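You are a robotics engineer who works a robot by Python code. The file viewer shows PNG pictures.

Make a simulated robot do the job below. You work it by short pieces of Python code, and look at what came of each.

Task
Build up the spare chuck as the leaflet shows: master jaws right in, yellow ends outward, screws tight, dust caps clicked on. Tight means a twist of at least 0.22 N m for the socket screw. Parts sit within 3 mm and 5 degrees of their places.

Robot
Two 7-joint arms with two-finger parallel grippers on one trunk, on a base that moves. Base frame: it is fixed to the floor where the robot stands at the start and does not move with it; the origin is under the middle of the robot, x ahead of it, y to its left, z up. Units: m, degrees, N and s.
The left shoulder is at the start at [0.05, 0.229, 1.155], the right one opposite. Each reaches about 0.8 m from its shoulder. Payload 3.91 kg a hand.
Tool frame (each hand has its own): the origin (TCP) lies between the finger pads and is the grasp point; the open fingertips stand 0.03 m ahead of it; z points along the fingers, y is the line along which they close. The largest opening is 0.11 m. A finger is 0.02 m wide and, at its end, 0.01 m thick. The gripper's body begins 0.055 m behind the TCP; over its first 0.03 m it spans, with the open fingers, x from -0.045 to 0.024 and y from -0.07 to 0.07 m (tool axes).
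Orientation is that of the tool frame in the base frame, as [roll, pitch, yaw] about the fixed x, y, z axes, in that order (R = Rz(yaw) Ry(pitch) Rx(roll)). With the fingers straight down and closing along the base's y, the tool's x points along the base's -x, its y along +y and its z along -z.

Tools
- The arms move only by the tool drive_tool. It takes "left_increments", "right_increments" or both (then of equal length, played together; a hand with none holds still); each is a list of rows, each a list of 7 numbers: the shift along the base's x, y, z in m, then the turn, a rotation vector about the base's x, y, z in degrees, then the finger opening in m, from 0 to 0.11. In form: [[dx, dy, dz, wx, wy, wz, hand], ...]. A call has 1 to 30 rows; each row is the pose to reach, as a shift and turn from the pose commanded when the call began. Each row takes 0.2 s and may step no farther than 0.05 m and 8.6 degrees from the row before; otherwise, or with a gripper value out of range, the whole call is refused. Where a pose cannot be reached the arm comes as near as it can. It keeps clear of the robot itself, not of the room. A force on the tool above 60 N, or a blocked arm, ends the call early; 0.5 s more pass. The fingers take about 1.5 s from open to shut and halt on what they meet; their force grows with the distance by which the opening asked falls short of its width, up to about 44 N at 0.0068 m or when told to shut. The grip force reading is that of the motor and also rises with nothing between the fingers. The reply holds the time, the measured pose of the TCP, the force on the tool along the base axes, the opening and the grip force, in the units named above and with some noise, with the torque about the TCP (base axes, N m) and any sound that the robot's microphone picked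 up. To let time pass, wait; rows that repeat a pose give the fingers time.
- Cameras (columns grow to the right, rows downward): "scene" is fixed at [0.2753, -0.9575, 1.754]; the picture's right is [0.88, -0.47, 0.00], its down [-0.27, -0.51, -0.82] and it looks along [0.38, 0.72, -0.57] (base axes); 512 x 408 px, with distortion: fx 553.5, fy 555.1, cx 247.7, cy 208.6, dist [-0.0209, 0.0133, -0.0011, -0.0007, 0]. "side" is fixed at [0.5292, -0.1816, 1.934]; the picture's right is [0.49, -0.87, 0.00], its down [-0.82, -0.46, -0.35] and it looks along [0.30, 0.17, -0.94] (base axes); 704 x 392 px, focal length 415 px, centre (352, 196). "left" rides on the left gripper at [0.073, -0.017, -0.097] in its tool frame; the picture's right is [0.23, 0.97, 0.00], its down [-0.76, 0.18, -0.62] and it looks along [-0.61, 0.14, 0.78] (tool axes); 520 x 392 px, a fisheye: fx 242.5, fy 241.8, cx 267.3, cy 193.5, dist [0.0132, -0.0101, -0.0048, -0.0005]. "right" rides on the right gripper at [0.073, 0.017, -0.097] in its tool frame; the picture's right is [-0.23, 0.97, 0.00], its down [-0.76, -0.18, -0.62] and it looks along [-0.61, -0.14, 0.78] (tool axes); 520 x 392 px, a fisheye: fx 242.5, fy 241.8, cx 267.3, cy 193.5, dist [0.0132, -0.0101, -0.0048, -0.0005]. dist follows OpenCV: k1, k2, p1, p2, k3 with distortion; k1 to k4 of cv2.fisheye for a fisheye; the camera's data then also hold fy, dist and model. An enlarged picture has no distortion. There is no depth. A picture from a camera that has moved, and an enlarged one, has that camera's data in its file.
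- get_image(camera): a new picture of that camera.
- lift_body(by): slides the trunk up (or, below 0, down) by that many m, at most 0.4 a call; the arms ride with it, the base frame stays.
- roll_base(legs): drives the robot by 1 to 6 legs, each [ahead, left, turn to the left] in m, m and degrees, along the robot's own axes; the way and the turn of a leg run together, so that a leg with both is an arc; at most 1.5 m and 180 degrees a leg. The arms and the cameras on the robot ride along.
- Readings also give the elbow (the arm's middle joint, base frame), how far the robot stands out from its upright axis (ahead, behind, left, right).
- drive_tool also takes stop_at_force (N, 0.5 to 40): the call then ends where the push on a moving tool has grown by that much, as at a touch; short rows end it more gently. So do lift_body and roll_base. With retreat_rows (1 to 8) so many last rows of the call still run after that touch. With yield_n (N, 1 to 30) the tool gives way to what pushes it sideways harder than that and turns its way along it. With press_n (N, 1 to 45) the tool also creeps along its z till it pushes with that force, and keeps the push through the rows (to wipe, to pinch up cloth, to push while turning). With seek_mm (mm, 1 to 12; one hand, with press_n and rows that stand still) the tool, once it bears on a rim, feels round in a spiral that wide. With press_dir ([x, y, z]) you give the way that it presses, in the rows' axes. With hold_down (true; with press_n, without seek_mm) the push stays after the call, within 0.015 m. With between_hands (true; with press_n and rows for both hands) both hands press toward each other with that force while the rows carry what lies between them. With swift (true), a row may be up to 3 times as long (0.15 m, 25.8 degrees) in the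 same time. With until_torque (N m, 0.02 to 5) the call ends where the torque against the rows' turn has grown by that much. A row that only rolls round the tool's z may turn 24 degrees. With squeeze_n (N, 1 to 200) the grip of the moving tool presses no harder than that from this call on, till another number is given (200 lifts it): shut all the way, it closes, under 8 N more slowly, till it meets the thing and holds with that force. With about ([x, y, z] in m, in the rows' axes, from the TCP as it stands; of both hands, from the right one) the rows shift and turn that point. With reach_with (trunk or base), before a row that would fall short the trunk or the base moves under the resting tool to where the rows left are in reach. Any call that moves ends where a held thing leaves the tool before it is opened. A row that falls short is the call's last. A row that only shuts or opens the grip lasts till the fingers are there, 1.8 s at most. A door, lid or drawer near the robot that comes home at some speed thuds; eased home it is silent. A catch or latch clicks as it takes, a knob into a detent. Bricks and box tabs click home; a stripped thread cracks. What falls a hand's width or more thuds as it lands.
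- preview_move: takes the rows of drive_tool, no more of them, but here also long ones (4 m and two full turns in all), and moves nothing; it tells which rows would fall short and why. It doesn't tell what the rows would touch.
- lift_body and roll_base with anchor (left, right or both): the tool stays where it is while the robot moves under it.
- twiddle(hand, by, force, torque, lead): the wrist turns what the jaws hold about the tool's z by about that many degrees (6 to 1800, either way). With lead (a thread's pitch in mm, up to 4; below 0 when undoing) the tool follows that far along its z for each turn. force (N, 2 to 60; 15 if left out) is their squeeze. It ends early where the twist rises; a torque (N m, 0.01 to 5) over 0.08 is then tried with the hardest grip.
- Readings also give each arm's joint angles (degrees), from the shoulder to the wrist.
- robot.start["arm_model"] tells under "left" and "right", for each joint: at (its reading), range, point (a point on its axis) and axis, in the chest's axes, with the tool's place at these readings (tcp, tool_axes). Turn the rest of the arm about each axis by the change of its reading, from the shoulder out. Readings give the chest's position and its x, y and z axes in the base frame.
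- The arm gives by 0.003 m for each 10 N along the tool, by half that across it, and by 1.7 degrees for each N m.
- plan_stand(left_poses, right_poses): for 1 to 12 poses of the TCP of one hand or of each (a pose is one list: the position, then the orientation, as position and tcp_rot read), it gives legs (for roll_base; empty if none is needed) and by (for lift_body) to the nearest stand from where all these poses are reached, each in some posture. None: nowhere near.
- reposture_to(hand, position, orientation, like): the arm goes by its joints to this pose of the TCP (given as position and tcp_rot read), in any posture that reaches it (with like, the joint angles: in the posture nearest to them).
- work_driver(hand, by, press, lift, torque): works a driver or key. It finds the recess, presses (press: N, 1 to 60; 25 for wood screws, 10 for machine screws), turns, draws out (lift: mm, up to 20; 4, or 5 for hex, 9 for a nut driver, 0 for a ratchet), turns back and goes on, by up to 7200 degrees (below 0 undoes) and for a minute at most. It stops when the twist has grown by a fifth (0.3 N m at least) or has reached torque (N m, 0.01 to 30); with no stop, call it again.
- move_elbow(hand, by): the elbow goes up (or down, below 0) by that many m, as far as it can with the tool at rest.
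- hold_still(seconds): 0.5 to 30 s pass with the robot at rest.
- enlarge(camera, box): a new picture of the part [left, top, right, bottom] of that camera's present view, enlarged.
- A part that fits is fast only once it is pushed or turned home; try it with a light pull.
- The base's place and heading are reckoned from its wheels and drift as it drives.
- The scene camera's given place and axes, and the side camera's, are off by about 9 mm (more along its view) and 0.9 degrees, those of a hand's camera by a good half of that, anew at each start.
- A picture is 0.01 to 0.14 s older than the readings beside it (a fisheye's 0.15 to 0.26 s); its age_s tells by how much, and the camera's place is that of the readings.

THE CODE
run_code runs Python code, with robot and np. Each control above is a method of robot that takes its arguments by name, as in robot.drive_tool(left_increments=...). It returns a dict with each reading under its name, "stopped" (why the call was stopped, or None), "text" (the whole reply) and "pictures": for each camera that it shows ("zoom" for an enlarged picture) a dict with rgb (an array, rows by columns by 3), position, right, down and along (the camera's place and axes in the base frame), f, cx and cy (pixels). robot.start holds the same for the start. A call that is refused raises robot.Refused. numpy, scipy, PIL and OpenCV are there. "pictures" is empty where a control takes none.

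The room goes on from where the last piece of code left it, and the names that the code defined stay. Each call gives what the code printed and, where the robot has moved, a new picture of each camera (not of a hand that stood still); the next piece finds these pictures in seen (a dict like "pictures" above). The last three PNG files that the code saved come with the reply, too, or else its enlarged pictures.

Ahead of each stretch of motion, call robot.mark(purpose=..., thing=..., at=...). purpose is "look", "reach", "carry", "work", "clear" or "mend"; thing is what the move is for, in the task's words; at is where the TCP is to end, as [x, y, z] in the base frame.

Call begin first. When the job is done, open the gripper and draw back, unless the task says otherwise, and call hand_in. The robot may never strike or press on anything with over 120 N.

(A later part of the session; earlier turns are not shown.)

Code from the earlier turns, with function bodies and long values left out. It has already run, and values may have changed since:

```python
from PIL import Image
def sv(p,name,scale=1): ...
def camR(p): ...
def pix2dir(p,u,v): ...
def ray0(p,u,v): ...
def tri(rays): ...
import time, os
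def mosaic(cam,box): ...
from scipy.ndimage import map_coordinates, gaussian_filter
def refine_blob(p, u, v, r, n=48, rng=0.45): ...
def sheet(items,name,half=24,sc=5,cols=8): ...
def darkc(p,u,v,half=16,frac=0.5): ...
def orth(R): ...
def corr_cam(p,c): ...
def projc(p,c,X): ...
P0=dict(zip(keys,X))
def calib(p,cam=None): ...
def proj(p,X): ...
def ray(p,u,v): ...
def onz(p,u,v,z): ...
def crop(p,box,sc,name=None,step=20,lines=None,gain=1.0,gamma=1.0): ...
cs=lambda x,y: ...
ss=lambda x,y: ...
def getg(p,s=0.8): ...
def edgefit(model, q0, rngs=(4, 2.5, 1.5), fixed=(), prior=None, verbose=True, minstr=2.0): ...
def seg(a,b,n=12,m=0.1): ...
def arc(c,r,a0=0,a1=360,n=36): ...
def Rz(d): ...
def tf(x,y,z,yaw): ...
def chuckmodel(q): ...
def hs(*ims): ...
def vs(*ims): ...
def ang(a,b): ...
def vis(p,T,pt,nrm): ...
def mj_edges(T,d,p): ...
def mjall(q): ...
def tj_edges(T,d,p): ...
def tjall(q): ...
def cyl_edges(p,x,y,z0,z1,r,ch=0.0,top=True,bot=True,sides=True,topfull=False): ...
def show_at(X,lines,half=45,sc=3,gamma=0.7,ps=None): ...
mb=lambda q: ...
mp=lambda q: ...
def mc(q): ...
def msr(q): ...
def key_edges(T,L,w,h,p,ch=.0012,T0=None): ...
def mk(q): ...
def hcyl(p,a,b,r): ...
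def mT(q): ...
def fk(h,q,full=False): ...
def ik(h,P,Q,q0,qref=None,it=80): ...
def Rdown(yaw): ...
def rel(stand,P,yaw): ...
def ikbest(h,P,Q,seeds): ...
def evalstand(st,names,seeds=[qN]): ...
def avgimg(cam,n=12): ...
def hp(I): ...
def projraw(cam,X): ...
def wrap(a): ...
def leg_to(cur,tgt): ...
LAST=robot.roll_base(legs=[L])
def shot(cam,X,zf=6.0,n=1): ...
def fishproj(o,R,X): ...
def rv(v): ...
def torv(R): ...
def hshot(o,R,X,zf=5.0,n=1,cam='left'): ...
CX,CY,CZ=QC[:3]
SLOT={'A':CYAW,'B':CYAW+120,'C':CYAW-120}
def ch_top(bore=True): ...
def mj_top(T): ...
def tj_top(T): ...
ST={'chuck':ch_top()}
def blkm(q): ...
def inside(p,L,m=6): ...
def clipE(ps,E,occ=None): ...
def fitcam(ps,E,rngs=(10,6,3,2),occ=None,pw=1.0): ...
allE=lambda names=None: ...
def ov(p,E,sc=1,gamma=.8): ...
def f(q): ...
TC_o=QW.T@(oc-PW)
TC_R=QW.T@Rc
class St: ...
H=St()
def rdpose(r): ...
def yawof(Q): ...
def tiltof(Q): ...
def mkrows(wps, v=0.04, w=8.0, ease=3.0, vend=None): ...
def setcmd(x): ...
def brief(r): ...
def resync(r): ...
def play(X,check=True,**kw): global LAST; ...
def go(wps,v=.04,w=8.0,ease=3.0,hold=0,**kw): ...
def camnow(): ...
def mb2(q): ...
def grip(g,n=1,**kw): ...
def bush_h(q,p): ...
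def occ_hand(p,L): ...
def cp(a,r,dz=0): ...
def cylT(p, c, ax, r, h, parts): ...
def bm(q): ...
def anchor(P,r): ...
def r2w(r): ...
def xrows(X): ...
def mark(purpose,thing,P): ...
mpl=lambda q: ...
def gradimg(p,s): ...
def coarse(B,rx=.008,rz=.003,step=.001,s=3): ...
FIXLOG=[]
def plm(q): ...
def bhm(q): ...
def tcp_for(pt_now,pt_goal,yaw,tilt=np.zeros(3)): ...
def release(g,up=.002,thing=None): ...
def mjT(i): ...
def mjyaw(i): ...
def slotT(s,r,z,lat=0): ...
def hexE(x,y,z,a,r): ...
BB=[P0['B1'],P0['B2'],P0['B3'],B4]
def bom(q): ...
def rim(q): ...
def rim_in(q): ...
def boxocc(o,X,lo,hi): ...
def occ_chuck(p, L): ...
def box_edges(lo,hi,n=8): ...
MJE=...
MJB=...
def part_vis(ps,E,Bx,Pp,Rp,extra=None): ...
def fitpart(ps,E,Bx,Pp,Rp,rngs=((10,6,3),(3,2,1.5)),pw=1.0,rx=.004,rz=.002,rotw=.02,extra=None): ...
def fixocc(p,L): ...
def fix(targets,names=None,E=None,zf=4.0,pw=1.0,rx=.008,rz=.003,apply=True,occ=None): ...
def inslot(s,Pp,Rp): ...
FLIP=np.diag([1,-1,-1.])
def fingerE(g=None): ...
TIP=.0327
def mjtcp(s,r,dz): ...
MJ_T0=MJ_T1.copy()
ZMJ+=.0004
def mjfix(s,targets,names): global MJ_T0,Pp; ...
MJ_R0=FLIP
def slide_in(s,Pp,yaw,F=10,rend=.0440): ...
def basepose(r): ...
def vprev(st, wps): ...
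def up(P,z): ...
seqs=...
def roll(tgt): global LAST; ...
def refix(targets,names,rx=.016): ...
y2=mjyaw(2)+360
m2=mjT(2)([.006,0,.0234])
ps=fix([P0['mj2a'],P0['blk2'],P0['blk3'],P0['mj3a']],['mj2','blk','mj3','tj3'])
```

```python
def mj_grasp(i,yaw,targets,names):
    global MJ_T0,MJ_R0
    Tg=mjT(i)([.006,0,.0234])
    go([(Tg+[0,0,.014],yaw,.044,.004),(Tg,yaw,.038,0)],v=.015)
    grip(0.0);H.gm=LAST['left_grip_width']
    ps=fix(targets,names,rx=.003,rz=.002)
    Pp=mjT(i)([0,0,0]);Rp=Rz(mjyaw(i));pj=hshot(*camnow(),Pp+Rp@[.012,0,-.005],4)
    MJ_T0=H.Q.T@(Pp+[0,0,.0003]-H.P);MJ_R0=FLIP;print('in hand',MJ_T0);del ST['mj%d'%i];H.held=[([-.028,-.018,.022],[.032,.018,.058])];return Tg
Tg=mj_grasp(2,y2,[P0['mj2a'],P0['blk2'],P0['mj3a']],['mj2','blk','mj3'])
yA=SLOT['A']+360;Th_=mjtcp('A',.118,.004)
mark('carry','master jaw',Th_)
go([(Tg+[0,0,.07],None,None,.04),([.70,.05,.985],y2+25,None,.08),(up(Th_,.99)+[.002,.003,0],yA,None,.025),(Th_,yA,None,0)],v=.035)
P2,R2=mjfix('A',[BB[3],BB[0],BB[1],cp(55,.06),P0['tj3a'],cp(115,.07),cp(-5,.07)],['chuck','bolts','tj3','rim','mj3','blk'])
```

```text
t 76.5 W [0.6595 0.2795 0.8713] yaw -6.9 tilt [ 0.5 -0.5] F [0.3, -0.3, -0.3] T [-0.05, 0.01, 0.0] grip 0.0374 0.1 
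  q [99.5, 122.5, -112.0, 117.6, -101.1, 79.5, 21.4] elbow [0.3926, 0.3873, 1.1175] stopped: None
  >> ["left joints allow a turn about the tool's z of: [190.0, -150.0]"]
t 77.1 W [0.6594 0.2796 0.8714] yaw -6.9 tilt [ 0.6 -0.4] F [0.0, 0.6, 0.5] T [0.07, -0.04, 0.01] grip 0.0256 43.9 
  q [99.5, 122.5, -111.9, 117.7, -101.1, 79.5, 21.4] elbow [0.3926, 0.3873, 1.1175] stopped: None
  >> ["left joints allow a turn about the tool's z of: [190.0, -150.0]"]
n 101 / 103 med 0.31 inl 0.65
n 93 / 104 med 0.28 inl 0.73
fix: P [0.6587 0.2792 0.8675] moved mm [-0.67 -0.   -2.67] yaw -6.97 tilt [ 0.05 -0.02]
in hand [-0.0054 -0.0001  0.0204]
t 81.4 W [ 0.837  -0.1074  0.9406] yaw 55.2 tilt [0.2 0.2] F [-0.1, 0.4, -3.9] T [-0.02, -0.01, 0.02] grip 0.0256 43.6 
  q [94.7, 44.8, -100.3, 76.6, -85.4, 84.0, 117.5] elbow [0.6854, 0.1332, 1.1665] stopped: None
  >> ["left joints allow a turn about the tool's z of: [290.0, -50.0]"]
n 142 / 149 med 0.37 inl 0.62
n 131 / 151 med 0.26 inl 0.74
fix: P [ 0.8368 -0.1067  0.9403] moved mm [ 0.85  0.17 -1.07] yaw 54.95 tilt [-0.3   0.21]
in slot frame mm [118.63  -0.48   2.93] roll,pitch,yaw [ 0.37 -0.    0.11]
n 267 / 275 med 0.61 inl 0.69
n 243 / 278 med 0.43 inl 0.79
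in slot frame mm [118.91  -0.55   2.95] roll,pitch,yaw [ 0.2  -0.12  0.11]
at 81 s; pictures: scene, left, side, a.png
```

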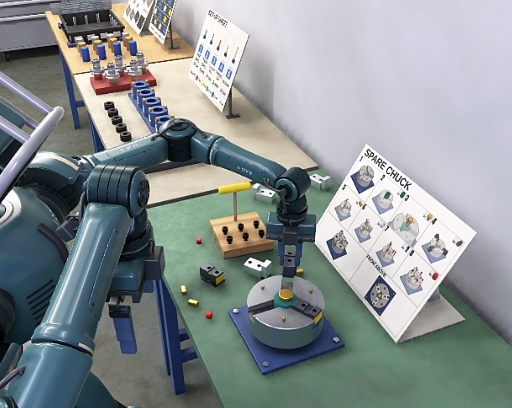

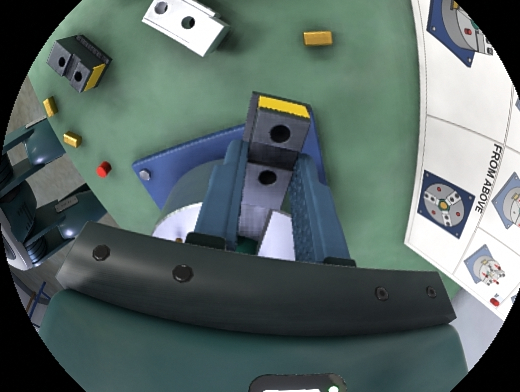

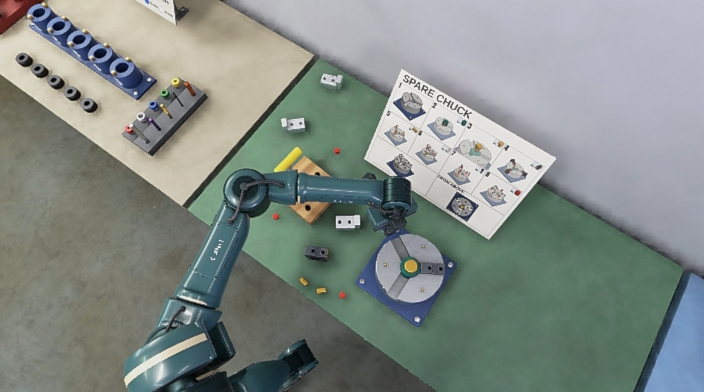

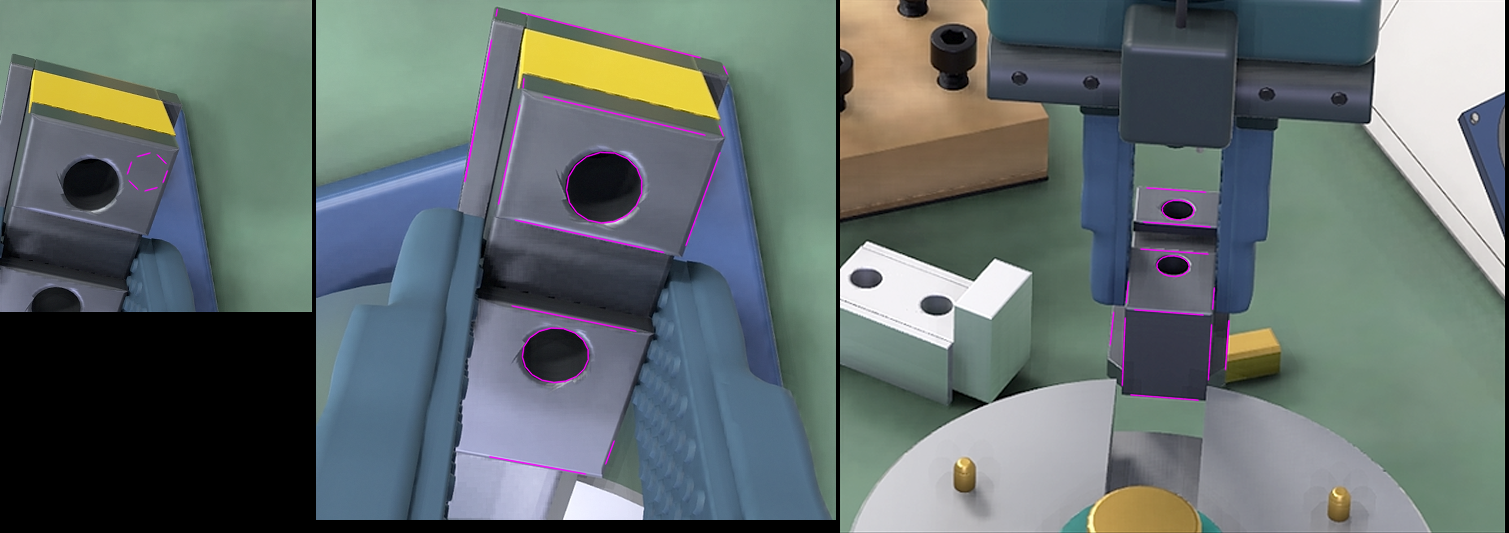

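```python
import glob
fs=sorted(glob.glob('*_zoom.png'),key=lambda s:int(s.split('_')[0]));print(len(fs),fs[-3:],os.listdir('.')[:8])
im=Image.open(fs[-3]);print(im.info)
sv(np.zeros((8,8,3),np.uint8),'a.png')
```

```text
0 [] ['now.json', '.link', '.new', 'a.png', '.mark', 'mc.png', 'c.png', '.shown']
Traceback (most recent call last):
  File "code63", line 4, in <module>
    im=Image.open(fs[-3]);print(im.info)
                  ~~^^^^
IndexError: list index out of range
at 81 s; pictures: none, as the robot has not moved
```

```python
def edgefit2(model,q0,prior,rngs=(6,3,2),bias=.00012,verbose=True,minstr=2.0,cov=False):
    # like edgefit, but every edge may be biased as a whole, and the priors count in sigmas
    q=np.array(q0,float)
    for rg in rngs:
        T=[]
        for p,L in model(q):
            uv=proj(p,L);t=np.gradient(uv,axis=0);t/=np.linalg.norm(t,axis=1)[:,None]+1e-12;n=np.c_[-t[:,1],t[:,0]]
            s=np.arange(-rg-.5,rg+.51,0.125);XY=uv[:,None]+s[None,:,None]*n[:,None]
            g=getg(p);c=np.stack([map_coordinates(g[...,k],[XY[...,1],XY[...,0]],order=3,prefilter=False,mode='nearest') for k in range(3)],-1)
            d=np.linalg.norm(np.gradient(c,axis=1),axis=2)*8;i=np.argmax(d*np.exp(-.5*(s/(1.5*rg))**2),1)
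            ok=(i>0)&(i<len(s)-1)&(d.max(1)>minstr)
            dep=np.linalg.norm(L.mean(0)-p['o']);sg=np.hypot(.25,bias*p['f']/dep)
            T.append((uv+s[i][:,None]*n,n,ok,np.full(len(L),sg),np.full(len(L),min(1,(2+2*(np.linalg.norm(L[0]-L[-1])<.002))/max(ok.sum(),1)))))
        ok,sg,wl=[np.concatenate([t[k] for t in T]) for k in (2,3,4)]
        res=lambda q:np.concatenate([((proj(p,L)-t[0])*t[1]).sum(1) for (p,L),t in zip(model(q),T)])/sg
        r0=res(q);pr0=prior(q);J=np.zeros((len(r0),len(q)));Jp=np.zeros((len(pr0),len(q)))
        for k in range(len(q)):
            e=np.zeros(len(q));e[k]=1e-5;J[:,k]=(res(q+e)-r0)/1e-5;Jp[:,k]=(prior(q+e)-pr0)/1e-5
        dq=np.zeros(len(q))
        for c in (6,4,3,2,2,1.5,1.5,1.5,1.5,1.5):
            r=r0+J@dq;w=ok*wl/(1+(r/c)**2);A=J.T@(J*w[:,None])+Jp.T@Jp+1e-3*np.eye(len(q));dq=-np.linalg.solve(A,J.T@(w*r0)+Jp.T@pr0)
        q=q+dq
    r=(r0+J@dq)[ok];sd=np.sqrt(np.diag(np.linalg.inv(A)))
    if verbose: print('  n',ok.sum(),'/',len(ok),'med',np.median(np.abs(r)).round(2),'inl',(np.abs(r)<2).mean().round(2),'sd',(sd*1000).round(2))
    return q
Pp=H.P+H.Q@MJ_T0;Rp=H.Q@FLIP
pj=hshot(*camnow(),Pp+Rp@[.012,0,-.005],4,n=3);sc_=shot('scene',Pp+[0,0,.035],n=3)
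# holes only, in the hand camera
qh=edgefit2(lambda q:[(pj,Pp+(arc([x,0,0],q[3],n=40)+q[:3])@Rp.T) for x in (0,.02705)],[0,0,0,.0049],lambda q:q[:3]/.01,rngs=(4,3,2),bias=0);print('holes only: shift in jaw frame mm',qh*1000,'-> in hand',MJ_T0+FLIP@qh[:3])
# whole jaw, hand camera only
V=part_vis([pj],MJE,MJB,Pp,Rp);qj=edgefit2(lambda q:[(p,(L+q)@Rp.T+Pp) for p,L in V],np.zeros(3),lambda q:q/.01,rngs=(4,3,2));print('jaw edges:',MJ_T0+FLIP@qj)
RSX=[H.P+H.Q@np.array([-.022,y,-.0625]) for y in (.0459,.0254,-.0254,-.0459)]
sv(crop(sc_,(130,40,400,400),3,step=0,gamma=.6,lines=[[x] for x in RSX]+[L@Rp.T+Pp for p,L in part_vis([sc_],MJE,MJB,Pp,Rp)]+[seg(H.P+H.Q@[x,s*.0128,TIP],H.P+H.Q@[x,s*.0228,TIP],2,0) for s in (1,-1) for x in (-.01,)]),'a.png')
```

```text
n 80 / 80 med 1.04 inl 0.78 sd [0.1  0.04 0.19 0.02]
holes only: shift in jaw frame mm [0.439  0.0421 0.3624 4.9421] -> in hand [-0.0049 -0.0001  0.0201]
  n 135 / 136 med 0.73 inl 0.88 sd [0.07 0.04 0.15]
jaw edges: [-0.0048 -0.0002  0.0198]
at 81 s; pictures: a.png
```

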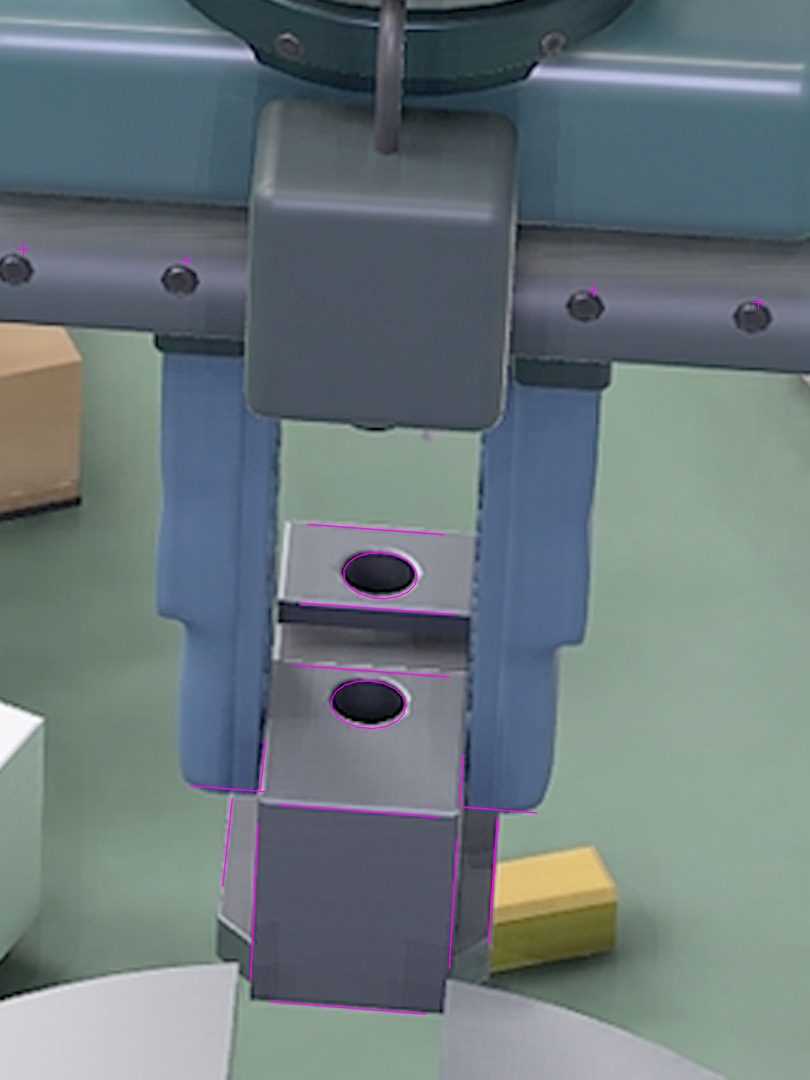

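```python
MJ_T0=H.Q.T@(P2-H.P);print(MJ_T0)
Trest=mjtcp('A',.058,.0221)
mark('mend','master jaw',Trest)
go([(mjtcp('A',.118,.030),yA,None,.008),(mjtcp('A',.058,.029),yA,None,.004),(Trest+[0,0,-.0005],yA,None,0)],v=.012,ease=2.5)
x=np.r_[H.P,H.yaw,.033,0,0,0];x2=x.copy();x2[2]+=.0032
play(np.array([x,x2,x2]),check=False);grip(0.0)
def fitcam(ps,E,rngs=(10,6,3,2),occ=None,pw=1.0,P0_=None,Q0_=None,sz=.001,sxy=.004,st=.005,sy=.01):
    o,R=ps[0]['o'],ps[0]['R'];B=clipE(ps,E,occ)
    def pri(q):
        Q=rv(q[3:])@R@TC_R.T;P=o+q[:3]-Q@TC_o;return np.r_[(P-P0_)/[sxy,sxy,sz],torv(Q@Q0_.T)/[st,st,sy]]
    q=edgefit2(lambda q:[(p,(L-o-q[:3])@rv(q[3:])+o) for p,L in B],np.zeros(6),pri,rngs=rngs,verbose=rngs[0]<5)
    o2=o+q[:3];R2=rv(q[3:])@R
    for p in ps: p['o']=o2;p['R']=R2
    return o2,R2,q
def fix(targets,names=None,E=None,zf=4.0,rx=.008,rz=.001,apply=True,occ=None,sy=.01):
    occ=occ or fixocc
    o,R=camnow();ps=[hshot(o,R,X,zf) for X in targets];E=E or allE(names)
    P0_,Q0_=H.P.copy(),H.Q.copy()
    d=coarse(clipE(ps,E,occ),rx,rz);H.P=H.P-d
    for p in ps: p['o']=o-d
    for rg in ((10,7,5),(4,3,2)):
        o,R,q=fitcam(ps,E,rngs=rg,occ=occ,P0_=P0_,Q0_=Q0_,sxy=max(rx/2,.002),sy=sy);H.Q=R@TC_R.T;H.P=o-H.Q@TC_o
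    print('fix: P',H.P,'moved mm',((H.P-P0_)*1000).round(2),'yaw %.2f'%yawof(H.Q),'tilt',tiltof(H.Q).round(2))
    H.Pm,H.Qm=H.P.copy(),H.Q.copy()
    if apply: H.yaw=H.yaw+wrap(yawof(H.Q)-H.yaw);anchor(H.P,LAST);FIXLOG.append((rdpose(LAST),H.P.copy(),H.Q.copy()))
    else: H.P,H.Q=P0_,Q0_
    return ps
def mj_inhand(T0):
    Pp=H.P+H.Q@T0;Rp=H.Q@FLIP;pj=hshot(*camnow(),Pp+Rp@[.012,0,-.005],4,n=2)
    V=part_vis([pj],MJE,MJB,Pp,Rp);d=coarse([(p,L@Rp.T+Pp) for p,L in V],.002,.002,.0005,2)
    q=edgefit2(lambda q:[(p,(L+q)@Rp.T+Pp) for p,L in V],Rp.T@d,lambda q:q/.01,rngs=(6,4,3,2));T=T0+FLIP@q+[-.0005,0,.0005];print('in hand',T,'overlap mm',((TIP-T[2])*1000).round(1));return T
MJ_T0=mj_inhand(MJ_T0+[0,0,.003])
sv(np.zeros((8,8,3),np.uint8),'a.png')
```

```text
[-0.0051  0.      0.0204]
t 83.9 W [ 0.8007 -0.1555  0.9582] yaw 55.2 tilt [ 0.4 -0.1] F [0.8, -0.1, -3.1] T [0.03, 0.02, 0.02] grip 0.0256 44.1 
  q [96.3, 39.5, -99.8, 79.9, -84.8, 85.0, 126.0] elbow [0.6923, 0.1084, 1.1778] stopped: None
  >> ["left joints allow a turn about the tool's z of: [290.0, -40.0]"]
t 85.0 W [ 0.8009 -0.1559  0.9617] yaw 55.2 tilt [ 0.4 -0.1] F [-0.5, 0.3, 0.2] T [-0.01, -0.01, -0.01] grip 0.033 0.0 
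  q [96.6, 39.5, -99.6, 79.8, -84.6, 85.4, 125.9] elbow [0.6903, 0.1062, 1.1778] stopped: None
  >> ["left joints allow a turn about the tool's z of: [290.0, -40.0]"]
t 85.6 W [ 0.8017 -0.156   0.9618] yaw 55.2 tilt [ 0.4 -0.1] F [0.1, 0.7, 0.7] T [0.02, 0.01, 0.03] grip 0.026 44.1 
  q [96.6, 39.5, -99.6, 80.0, -84.6, 85.4, 126.0] elbow [0.6903, 0.1062, 1.1778] stopped: None
  >> ["left joints allow a turn about the tool's z of: [290.0, -40.0]"]
  n 137 / 137 med 0.85 inl 0.9 sd [0.08 0.04 0.16]
in hand [-0.0049 -0.0002  0.0233] overlap mm 9.4
at 86 s; pictures: scene, left, side, a.png
```

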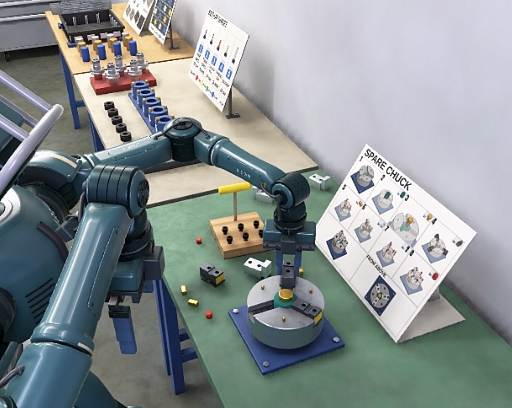

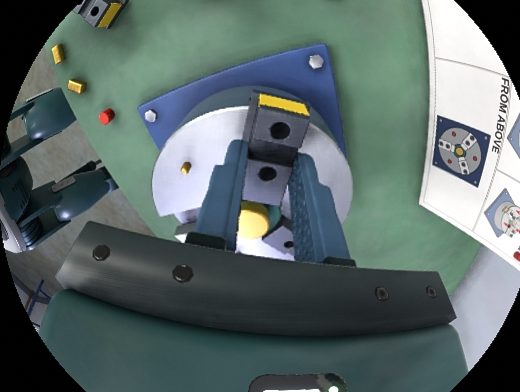

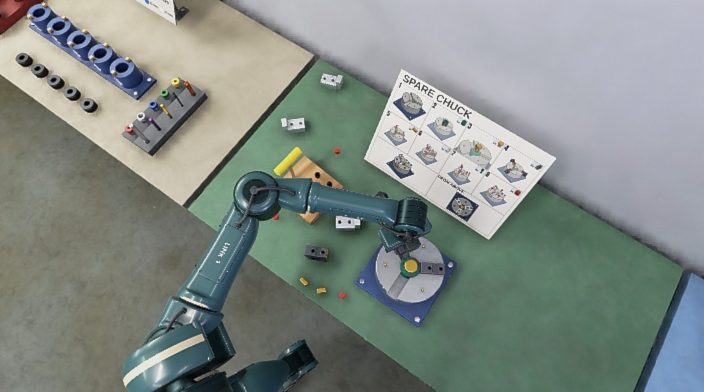

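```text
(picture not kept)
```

```python
def fitpart(ps,E,Bx,Pp,Rp,rngs=((6,4),(3,2)),sp=.002,sr=.004,rx=.002,rz=.001,extra=None):
    P0_,R0_=Pp.copy(),Rp.copy()
    if rx:
        V=part_vis(ps,E,Bx,Pp,Rp,extra);Pp=Pp+coarse([(p,L@Rp.T+Pp) for p,L in V],rx,rz,.0005 if rx<=.004 else .001,2)
    for rg in rngs:
        V=part_vis(ps,E,Bx,Pp,Rp,extra)
        q=edgefit2(lambda q:[(p,L@(rv(q[3:])@Rp).T+Pp+q[:3]) for p,L in V],np.zeros(6),lambda q:np.r_[(Pp+q[:3]-P0_)/sp,torv(rv(q[3:])@Rp@R0_.T)/sr],rngs=rg,verbose=rg[0]<4);Pp=Pp+q[:3];Rp=rv(q[3:])@Rp
    return Pp,Rp,[(p,L@Rp.T+Pp) for p,L in V]
def mjfix(s,targets,names):
    global Pp
    ps=fix(targets,names,zf=4.5,rx=.006)
    Pp=H.P+H.Q@MJ_T0;Rp=H.Q@FLIP;inslot(s,Pp,Rp)
    pj=hshot(*camnow(),Pp+Rp@[.012,0,-.005],4);sc_=shot('scene',Pp,n=2)
    P2,R2,V2=fitpart([sc_,pj],MJE,MJB,Pp,Rp);inslot(s,P2,R2)
    sv(hs(ov(ps[0],allE(),.6),ov(pj,[L for p,L in V2 if p is pj],.8),ov(sc_,[L for p,L in V2 if p is sc_],1.1)),'a.png');return P2,R2
ps=fix([BB[3],BB[0],cp(115,.07),cp(-5,.07),cp(-65,.04)],['chuck','bolts','rim'],rx=.003)
mark('carry','master jaw',mjtcp('A',.113,.003))
go([(mjtcp('A',.058,.030),yA,None,.004),(mjtcp('A',.116,.030),yA,None,.008),(mjtcp('A',.113,.0035),yA,None,0)],v=.015,ease=2,hold=1)
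P2,R2=mjfix('A',[BB[0],BB[3],cp(55,.06),P0['tj3a'],P0['mj3a'],cp(115,.07),cp(-5,.07)],['chuck','bolts','tj3','rim','mj3','blk'])
```

```text
n 178 / 187 med 0.81 inl 0.92 sd [0.24 0.19 0.15 0.92 1.02 0.44]
fix: P [ 0.8019 -0.156   0.9625] moved mm [0.8  0.06 0.3 ] yaw 54.87 tilt [-0.14 -0.09]
t 87.6 W [ 0.8325 -0.1115  0.9434] yaw 55.0 tilt [1.2 0.3] F [0.0, -0.2, -4.5] T [-0.03, 0.02, 0.01] grip 0.026 44.0 
  q [94.5, 44.8, -100.0, 78.3, -86.6, 83.6, 119.2] elbow [0.6856, 0.1354, 1.1658] stopped: None
  >> ["left joints allow a turn about the tool's z of: [290.0, -50.0]"]
  n 308 / 312 med 0.98 inl 0.74 sd [0.13 0.12 0.12 0.49 0.71 0.32]
fix: P [ 0.8327 -0.111   0.9437] moved mm [-0.09  0.41 -0.1 ] yaw 54.96 tilt [0.5  0.11]
in slot frame mm [113.43   0.16   3.37] roll,pitch,yaw [-0.35 -0.38  0.13]
  n 284 / 286 med 1.23 inl 0.77 sd [0.04 0.04 0.06 1.9  1.73 1.38]
in slot frame mm [113.41   0.09   2.6 ] roll,pitch,yaw [-0.35 -0.75 -0.06]
at 88 s; pictures: scene, left, side, a.png
```

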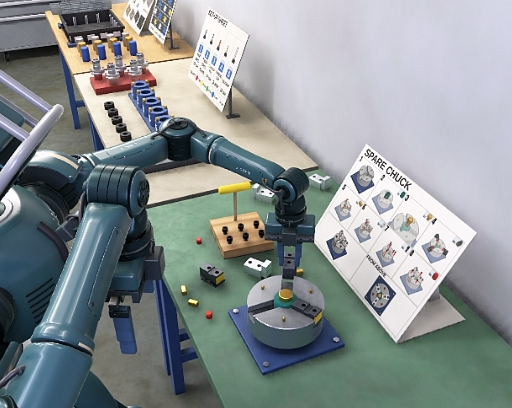

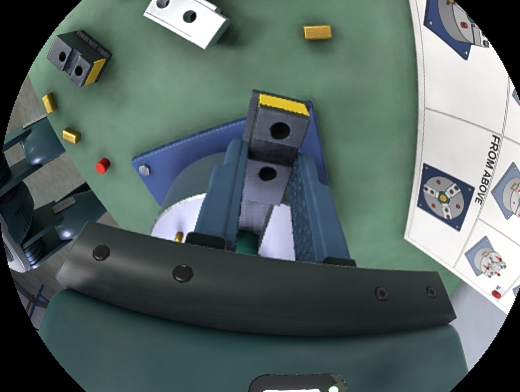

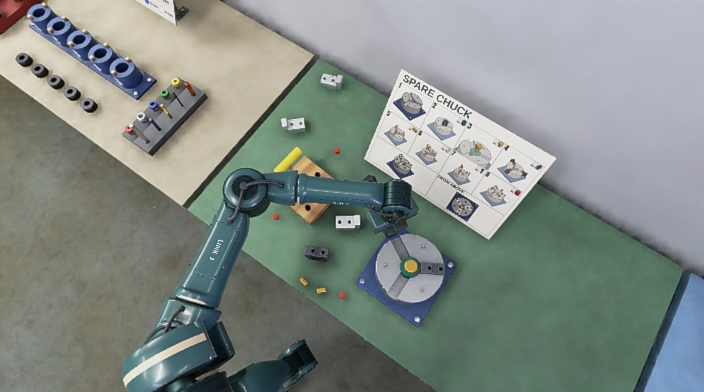

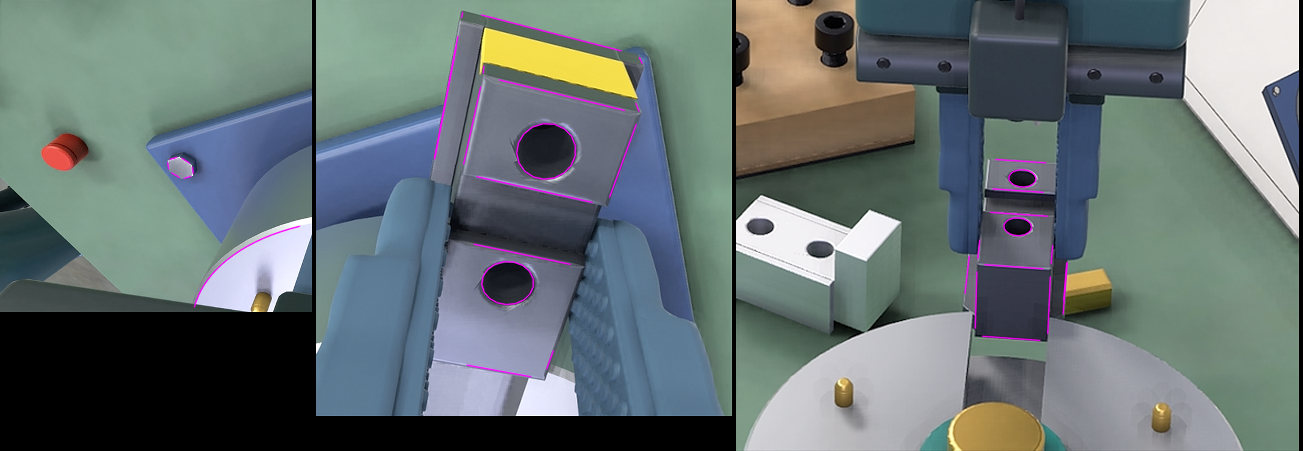

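```python
r=slide_in('A',.7*P2+.3*Pp,yA,rend=.0445)
sc_=shot('scene',slotT('A',.05,.91));sv(crop(sc_,(0,0,512,408),1.2,step=0),'a.png')
```

```text
t 91.0 W [ 0.7938 -0.166   0.9407] yaw 55.1 tilt [ 0.6 -0. ] F [2.9, 2.2, -2.2] T [0.05, -0.06, 0.0] grip 0.026 44.5 
  q [94.0, 38.2, -99.8, 80.3, -86.2, 83.1, 127.8] elbow [0.6915, 0.0978, 1.1667] stopped: None
  >> ["left joints allow a turn about the tool's z of: [300.0, -40.0]"]
at 91 s; pictures: scene, left, side, a.png
```

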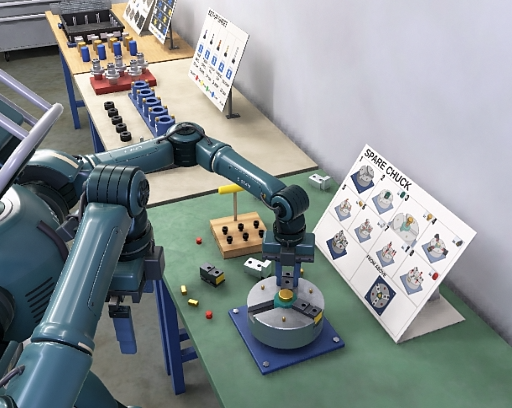

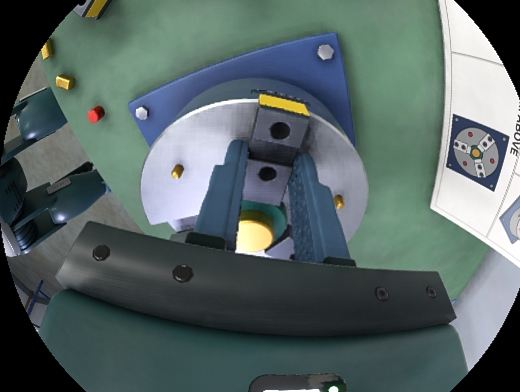

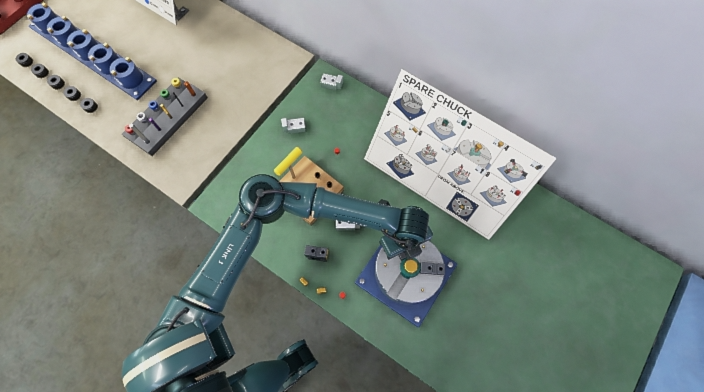

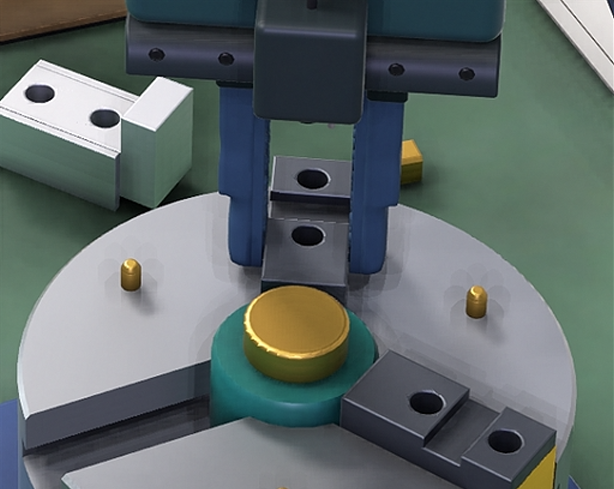

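```python
def jaw_in_slot(s,r0=.0465,ps=None):
    Pp=slotT(s,r0,ZMJ);Rp=Rz(SLOT[s]);ps=ps or [shot('scene',Pp,n=2),shot('side',Pp,n=2)]
    P2,R2,V=fitpart(ps,MJE,MJB,Pp,Rp,rx=.002,rz=0,sr=.003,sp=np.array([.002,.002,.0002]));inslot(s,P2,R2);return P2,R2,V,ps
jaw_in_slot('A');jaw_in_slot('C')
mark('clear','master jaw',H.P+[0,0,.06])
ur=slotT('A',1,0)-slotT('A',0,0)
x=np.r_[H.P+ur*.0008+[0,0,.0003],H.yaw,.038,0,0,0];play(np.array([x]),check=False);H.held=[];H.gm=None
y3=mjyaw(3)+360;m3=mjT(3)([.006,0,.0234])
mark('reach','master jaw',m3)
go([(up(H.P,.985),yA-3,.042,.025),(up(m3,.97),y3+8,.046,.04),(m3+[0,0,.05],y3,.046,.01),(m3+[0,0,.022],y3,.046,0)],hold=1)
ps=fix([P0['mj3a'],P0['tj3a'],P0['blk3'],BB[0]],['mj3','blk','tj3','bolts'])
mj_inhand(H.Q.T@(mjT(3)([0,0,0])-H.P));print(H.Q.T@(mjT(3)([0,0,0])-H.P))
sv(hs(*[ov(z,allE(),.55) for z in ps]),'a.png')
```

```text
n 81 / 82 med 1.17 inl 0.68 sd [0.14 0.2  0.2  2.58 2.8  2.31]
in slot frame mm [46.73  0.06  0.  ] roll,pitch,yaw [-0.   -0.13 -0.  ]
  n 282 / 284 med 0.68 inl 0.9 sd [0.05 0.04 0.07 2.2  2.47 1.78]
in slot frame mm [46.17 -0.16  0.13] roll,pitch,yaw [0.16 0.04 0.19]
t 91.7 W [ 0.7934 -0.1672  0.941 ] yaw 55.1 tilt [ 0.6 -0. ] F [-0.4, -0.1, 1.1] T [0.01, 0.0, 0.0] grip 0.038 0.1 
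  q [94.0, 38.0, -99.8, 80.2, -86.2, 83.2, 127.9] elbow [0.6908, 0.0966, 1.1707] stopped: None
  >> ["left joints allow a turn about the tool's z of: [300.0, -40.0]"]
t 96.1 W [0.6924 0.0322 0.8926] yaw -68.5 tilt [-0.1 -0.2] F [-0.2, 0.3, -0.6] T [0.01, 0.03, 0.03] grip 0.0459 0.0 
  q [88.1, 79.0, -101.4, 122.0, -97.2, 78.8, 6.4] elbow [0.602, 0.2948, 1.1426] stopped: None
  >> ["left joints allow a turn about the tool's z of: [170.0, -160.0]"]
  n 256 / 259 med 0.65 inl 0.88 sd [0.13 0.12 0.04 0.74 0.77 0.26]
fix: P [0.6908 0.0286 0.8925] moved mm [-1.16 -2.03  0.41] yaw -68.60 tilt [-0.02  0.13]
  n 195 / 198 med 1.14 inl 0.79 sd [0.09 0.04 0.2 ]
in hand [-0.0077 -0.0019  0.0462] overlap mm -13.5
[-0.0074 -0.0018  0.0458]
at 96 s; pictures: scene, left, side, a.png
```

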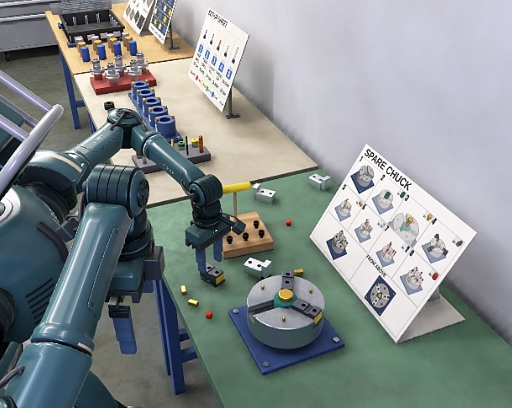

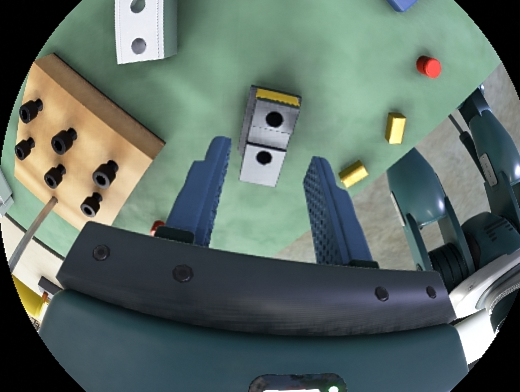

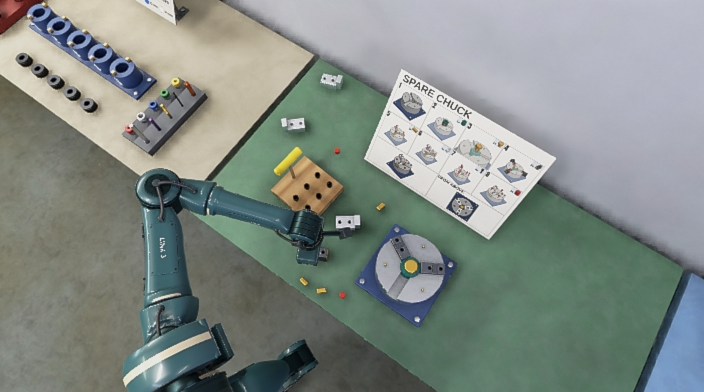

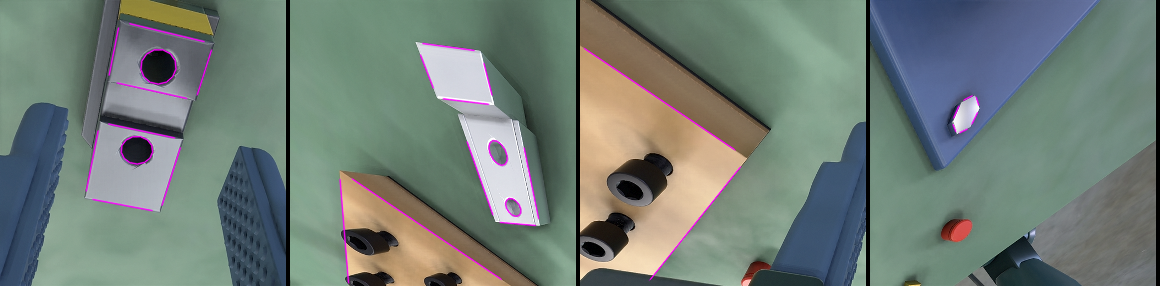

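```python
Tg=mjT(3)([.006,0,.0234])
go([(Tg+[0,0,.014],y3,.044,.004),(Tg,y3,.038,0)],v=.015)
grip(0.0);H.gm=LAST['left_grip_width']
MJ_T0=mj_inhand(H.Q.T@(mjT(3)([0,0,0])-H.P));assert TIP-MJ_T0[2]<.0105
del ST['mj3'];H.held=[([-.028,-.018,.022],[.032,.018,.058])]
yB=SLOT['B'];Th_=mjtcp('B',.115,.004)
mark('carry','master jaw',Th_)
go([(Tg+[0,0,.08],y3-5,None,.04),(up(Th_,.985)+[-.008,.005,0],yB+3,None,.025),(Th_,yB,None,0)],v=.035,hold=1)
P2,R2=mjfix('B',[BB[0],BB[2],cp(175,.06),cp(115,.07),cp(-125,.07),P0['tj3a']],['chuck','bolts','tj3','rim','blk'])
```

```text
t 97.4 W [0.6906 0.0296 0.8706] yaw -68.1 tilt [-0.2 -0.2] F [0.2, -0.9, -0.3] T [-0.02, 0.02, 0.01] grip 0.0382 0.1 
  q [85.4, 78.2, -102.7, 120.6, -99.5, 75.6, 6.6] elbow [0.6046, 0.293, 1.1406] stopped: None
  >> ["left joints allow a turn about the tool's z of: [180.0, -160.0]"]
t 98.2 W [0.6908 0.0296 0.8706] yaw -68.1 tilt [-0.2 -0.2] F [0.8, 0.2, -0.7] T [0.05, -0.07, 0.0] grip 0.0258 44.1 
  q [85.4, 78.2, -102.7, 120.6, -99.5, 75.6, 6.7] elbow [0.6046, 0.293, 1.1406] stopped: None
  >> ["left joints allow a turn about the tool's z of: [180.0, -160.0]"]
  n 136 / 137 med 0.67 inl 0.85 sd [0.08 0.04 0.18]
in hand [-0.0069 -0.      0.0225] overlap mm 10.2
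t 102.8 W [ 0.6424 -0.1975  0.944 ] yaw 175.4 tilt [-0.3  0.4] F [0.3, 0.9, -3.6] T [0.0, -0.04, 0.01] grip 0.0258 43.6 
  q [94.5, 35.9, -97.5, 106.5, -87.5, 84.7, -83.3] elbow [0.6922, 0.0862, 1.167] stopped: None
  >> ["left joints allow a turn about the tool's z of: [80.0, -250.0]"]
  n 155 / 155 med 0.23 inl 1.0 sd [0.23 0.14 0.17 0.55 1.14 0.31]
fix: P [ 0.6413 -0.196   0.9442] moved mm [-2.07  0.63  0.73] yaw 175.31 tilt [-0.08  0.02]
in slot frame mm [117.16  -0.5    4.72] roll,pitch,yaw [-0.01 -0.08  0.48]
  n 271 / 273 med 1.2 inl 0.81 sd [0.05 0.06 0.09 1.94 1.66 1.68]
in slot frame mm [117.47  -0.48   4.36] roll,pitch,yaw [ 0.19 -0.27  0.48]
at 103 s; pictures: scene, left, side, a.png
```

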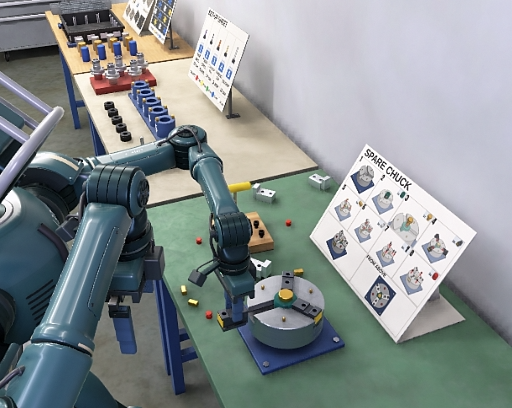

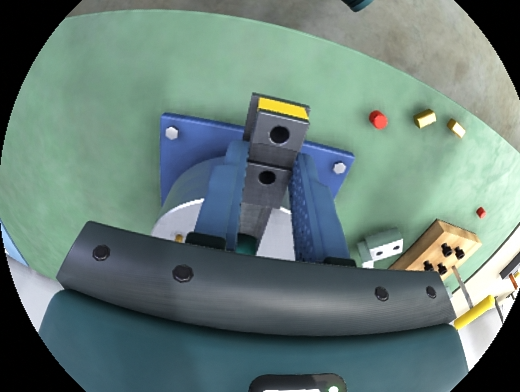

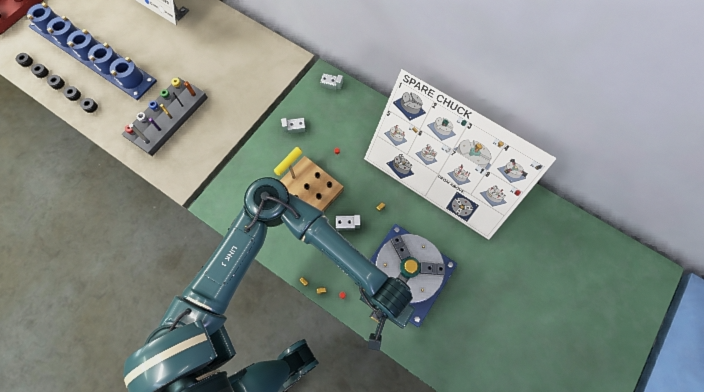

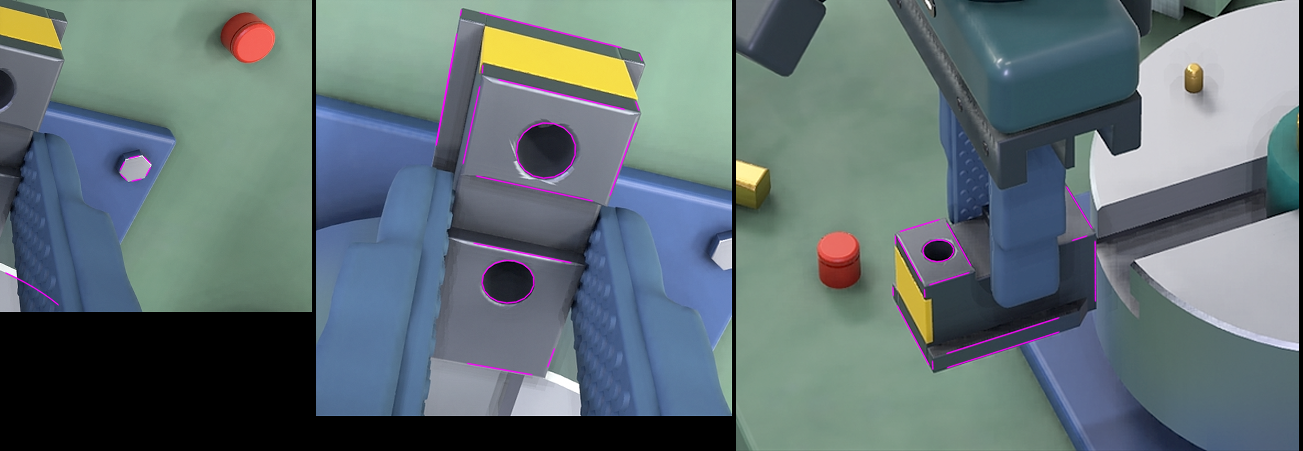

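```python
r=slide_in('B',.7*P2+.3*Pp,yB,rend=.0450)
for s in 'ABC': jaw_in_slot(s)
sc_=shot('scene',[CX,CY,.91]);sv(crop(sc_,(0,0,512,408),1.2,step=0),'a.png')
```

```text
t 105.1 W [ 0.6706 -0.1989  0.9403] yaw 174.9 tilt [-0.1  0.2] F [1.4, -0.4, -0.9] T [-0.1, -0.1, -0.01] grip 0.0258 44.3 
  q [93.7, 36.0, -97.4, 101.0, -88.0, 84.6, -89.2] elbow [0.6893, 0.0888, 1.161] stopped: stopped in row 9 (left hand): the force on the tool changed by as much as was asked; the commanded pose now lies on the row's line, as far along as the tool got
  >> ["left joints allow a turn about the tool's z of: [80.0, -260.0]", "stopped in row 9 (left hand): the force on the tool changed by as much as was asked; the commanded pose now lies on the row's line, as far along as the tool got"]
  n 196 / 197 med 1.46 inl 0.62 sd [0.06 0.06 0.09 2.54 2.75 2.12]
in slot frame mm [46.41 -0.17  0.14] roll,pitch,yaw [-0.07 -0.13  0.45]
  n 31 / 73 med 1.65 inl 0.68 sd [0.13 0.21 0.2  2.88 2.73 2.61]
in slot frame mm [48.15 -1.96  0.01] roll,pitch,yaw [0.04 0.18 0.18]
  n 203 / 204 med 0.84 inl 0.92 sd [0.06 0.05 0.08 2.27 2.53 2.07]
in slot frame mm [46.13  0.03 -0.02] roll,pitch,yaw [ 0.19 -0.04  0.09]
at 105 s; pictures: scene, left, side, a.png
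```

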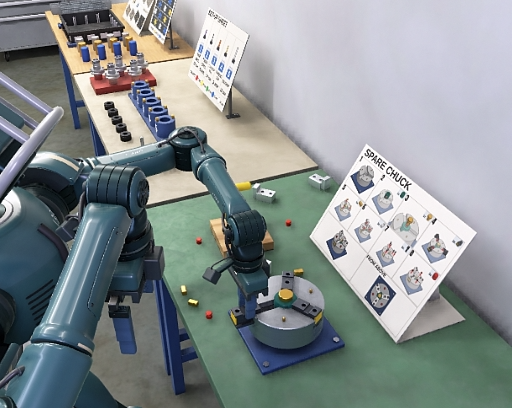

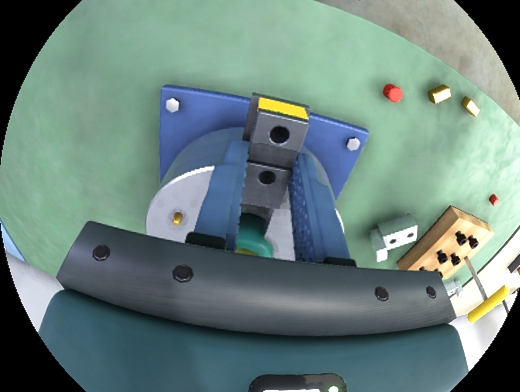

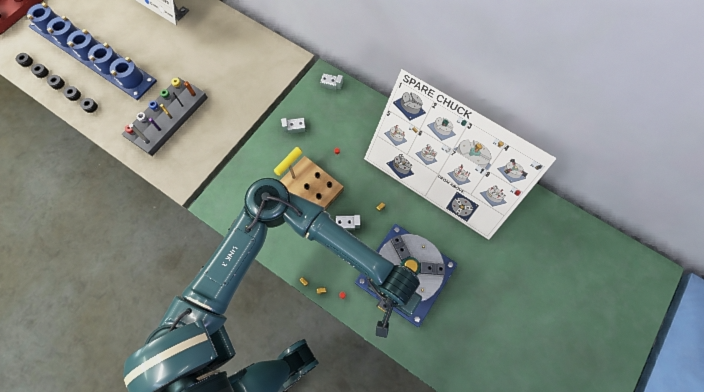

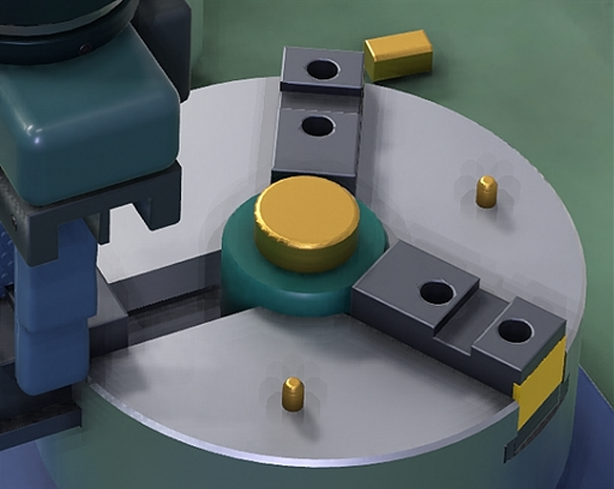

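```python
Pk=H.P.copy()
P2,R2=mjfix('B',[BB[0],BB[2],cp(175,.05),cp(115,.07),cp(-125,.07),P0['tj3a']],['chuck','bolts','tj3','rim','blk'])
print('in hand by fit',H.Q.T@(P2-H.P));mj_inhand(MJ_T0)
sc_=shot('scene',P2,n=3);u,v=proj(sc_,P2+R2@[.0,0,-.012])[0]
ln=[seg(H.P+H.Q@[-.01,s*y,TIP],H.P+H.Q@[.01,s*y,TIP],2,0) for s in (-1,) for y in (.0129,.021)]
pj=hshot(*camnow(),H.P+H.Q@[0,0,.03],3.5)
sv(hs(crop(sc_,(u-100,v-90,u+100,v+90),4,step=0,gamma=.55,lines=ln),crop(pj,(0,0,520,520),1.3,step=0,gamma=.6)),'a.png')
```

```text
n 193 / 193 med 0.3 inl 1.0 sd [0.17 0.12 0.11 0.5  0.86 0.25]
fix: P [ 0.6713 -0.1988  0.94  ] moved mm [ 0.63  0.06 -0.3 ] yaw 174.89 tilt [ 0.2  -0.16]
in slot frame mm [86.99 -0.3   0.55] roll,pitch,yaw [0.14 0.21 0.06]
  n 262 / 264 med 0.98 inl 0.84 sd [0.05 0.06 0.09 1.88 1.77 1.56]
in slot frame mm [87.53 -0.05  0.6 ] roll,pitch,yaw [ 0.13  0.06 -0.13]
in hand by fit [-0.0063 -0.0003  0.0224]
  n 137 / 137 med 0.66 inl 0.89 sd [0.07 0.04 0.15]
in hand [-0.0068 -0.0002  0.0226] overlap mm 10.1
at 105 s; pictures: a.png
```

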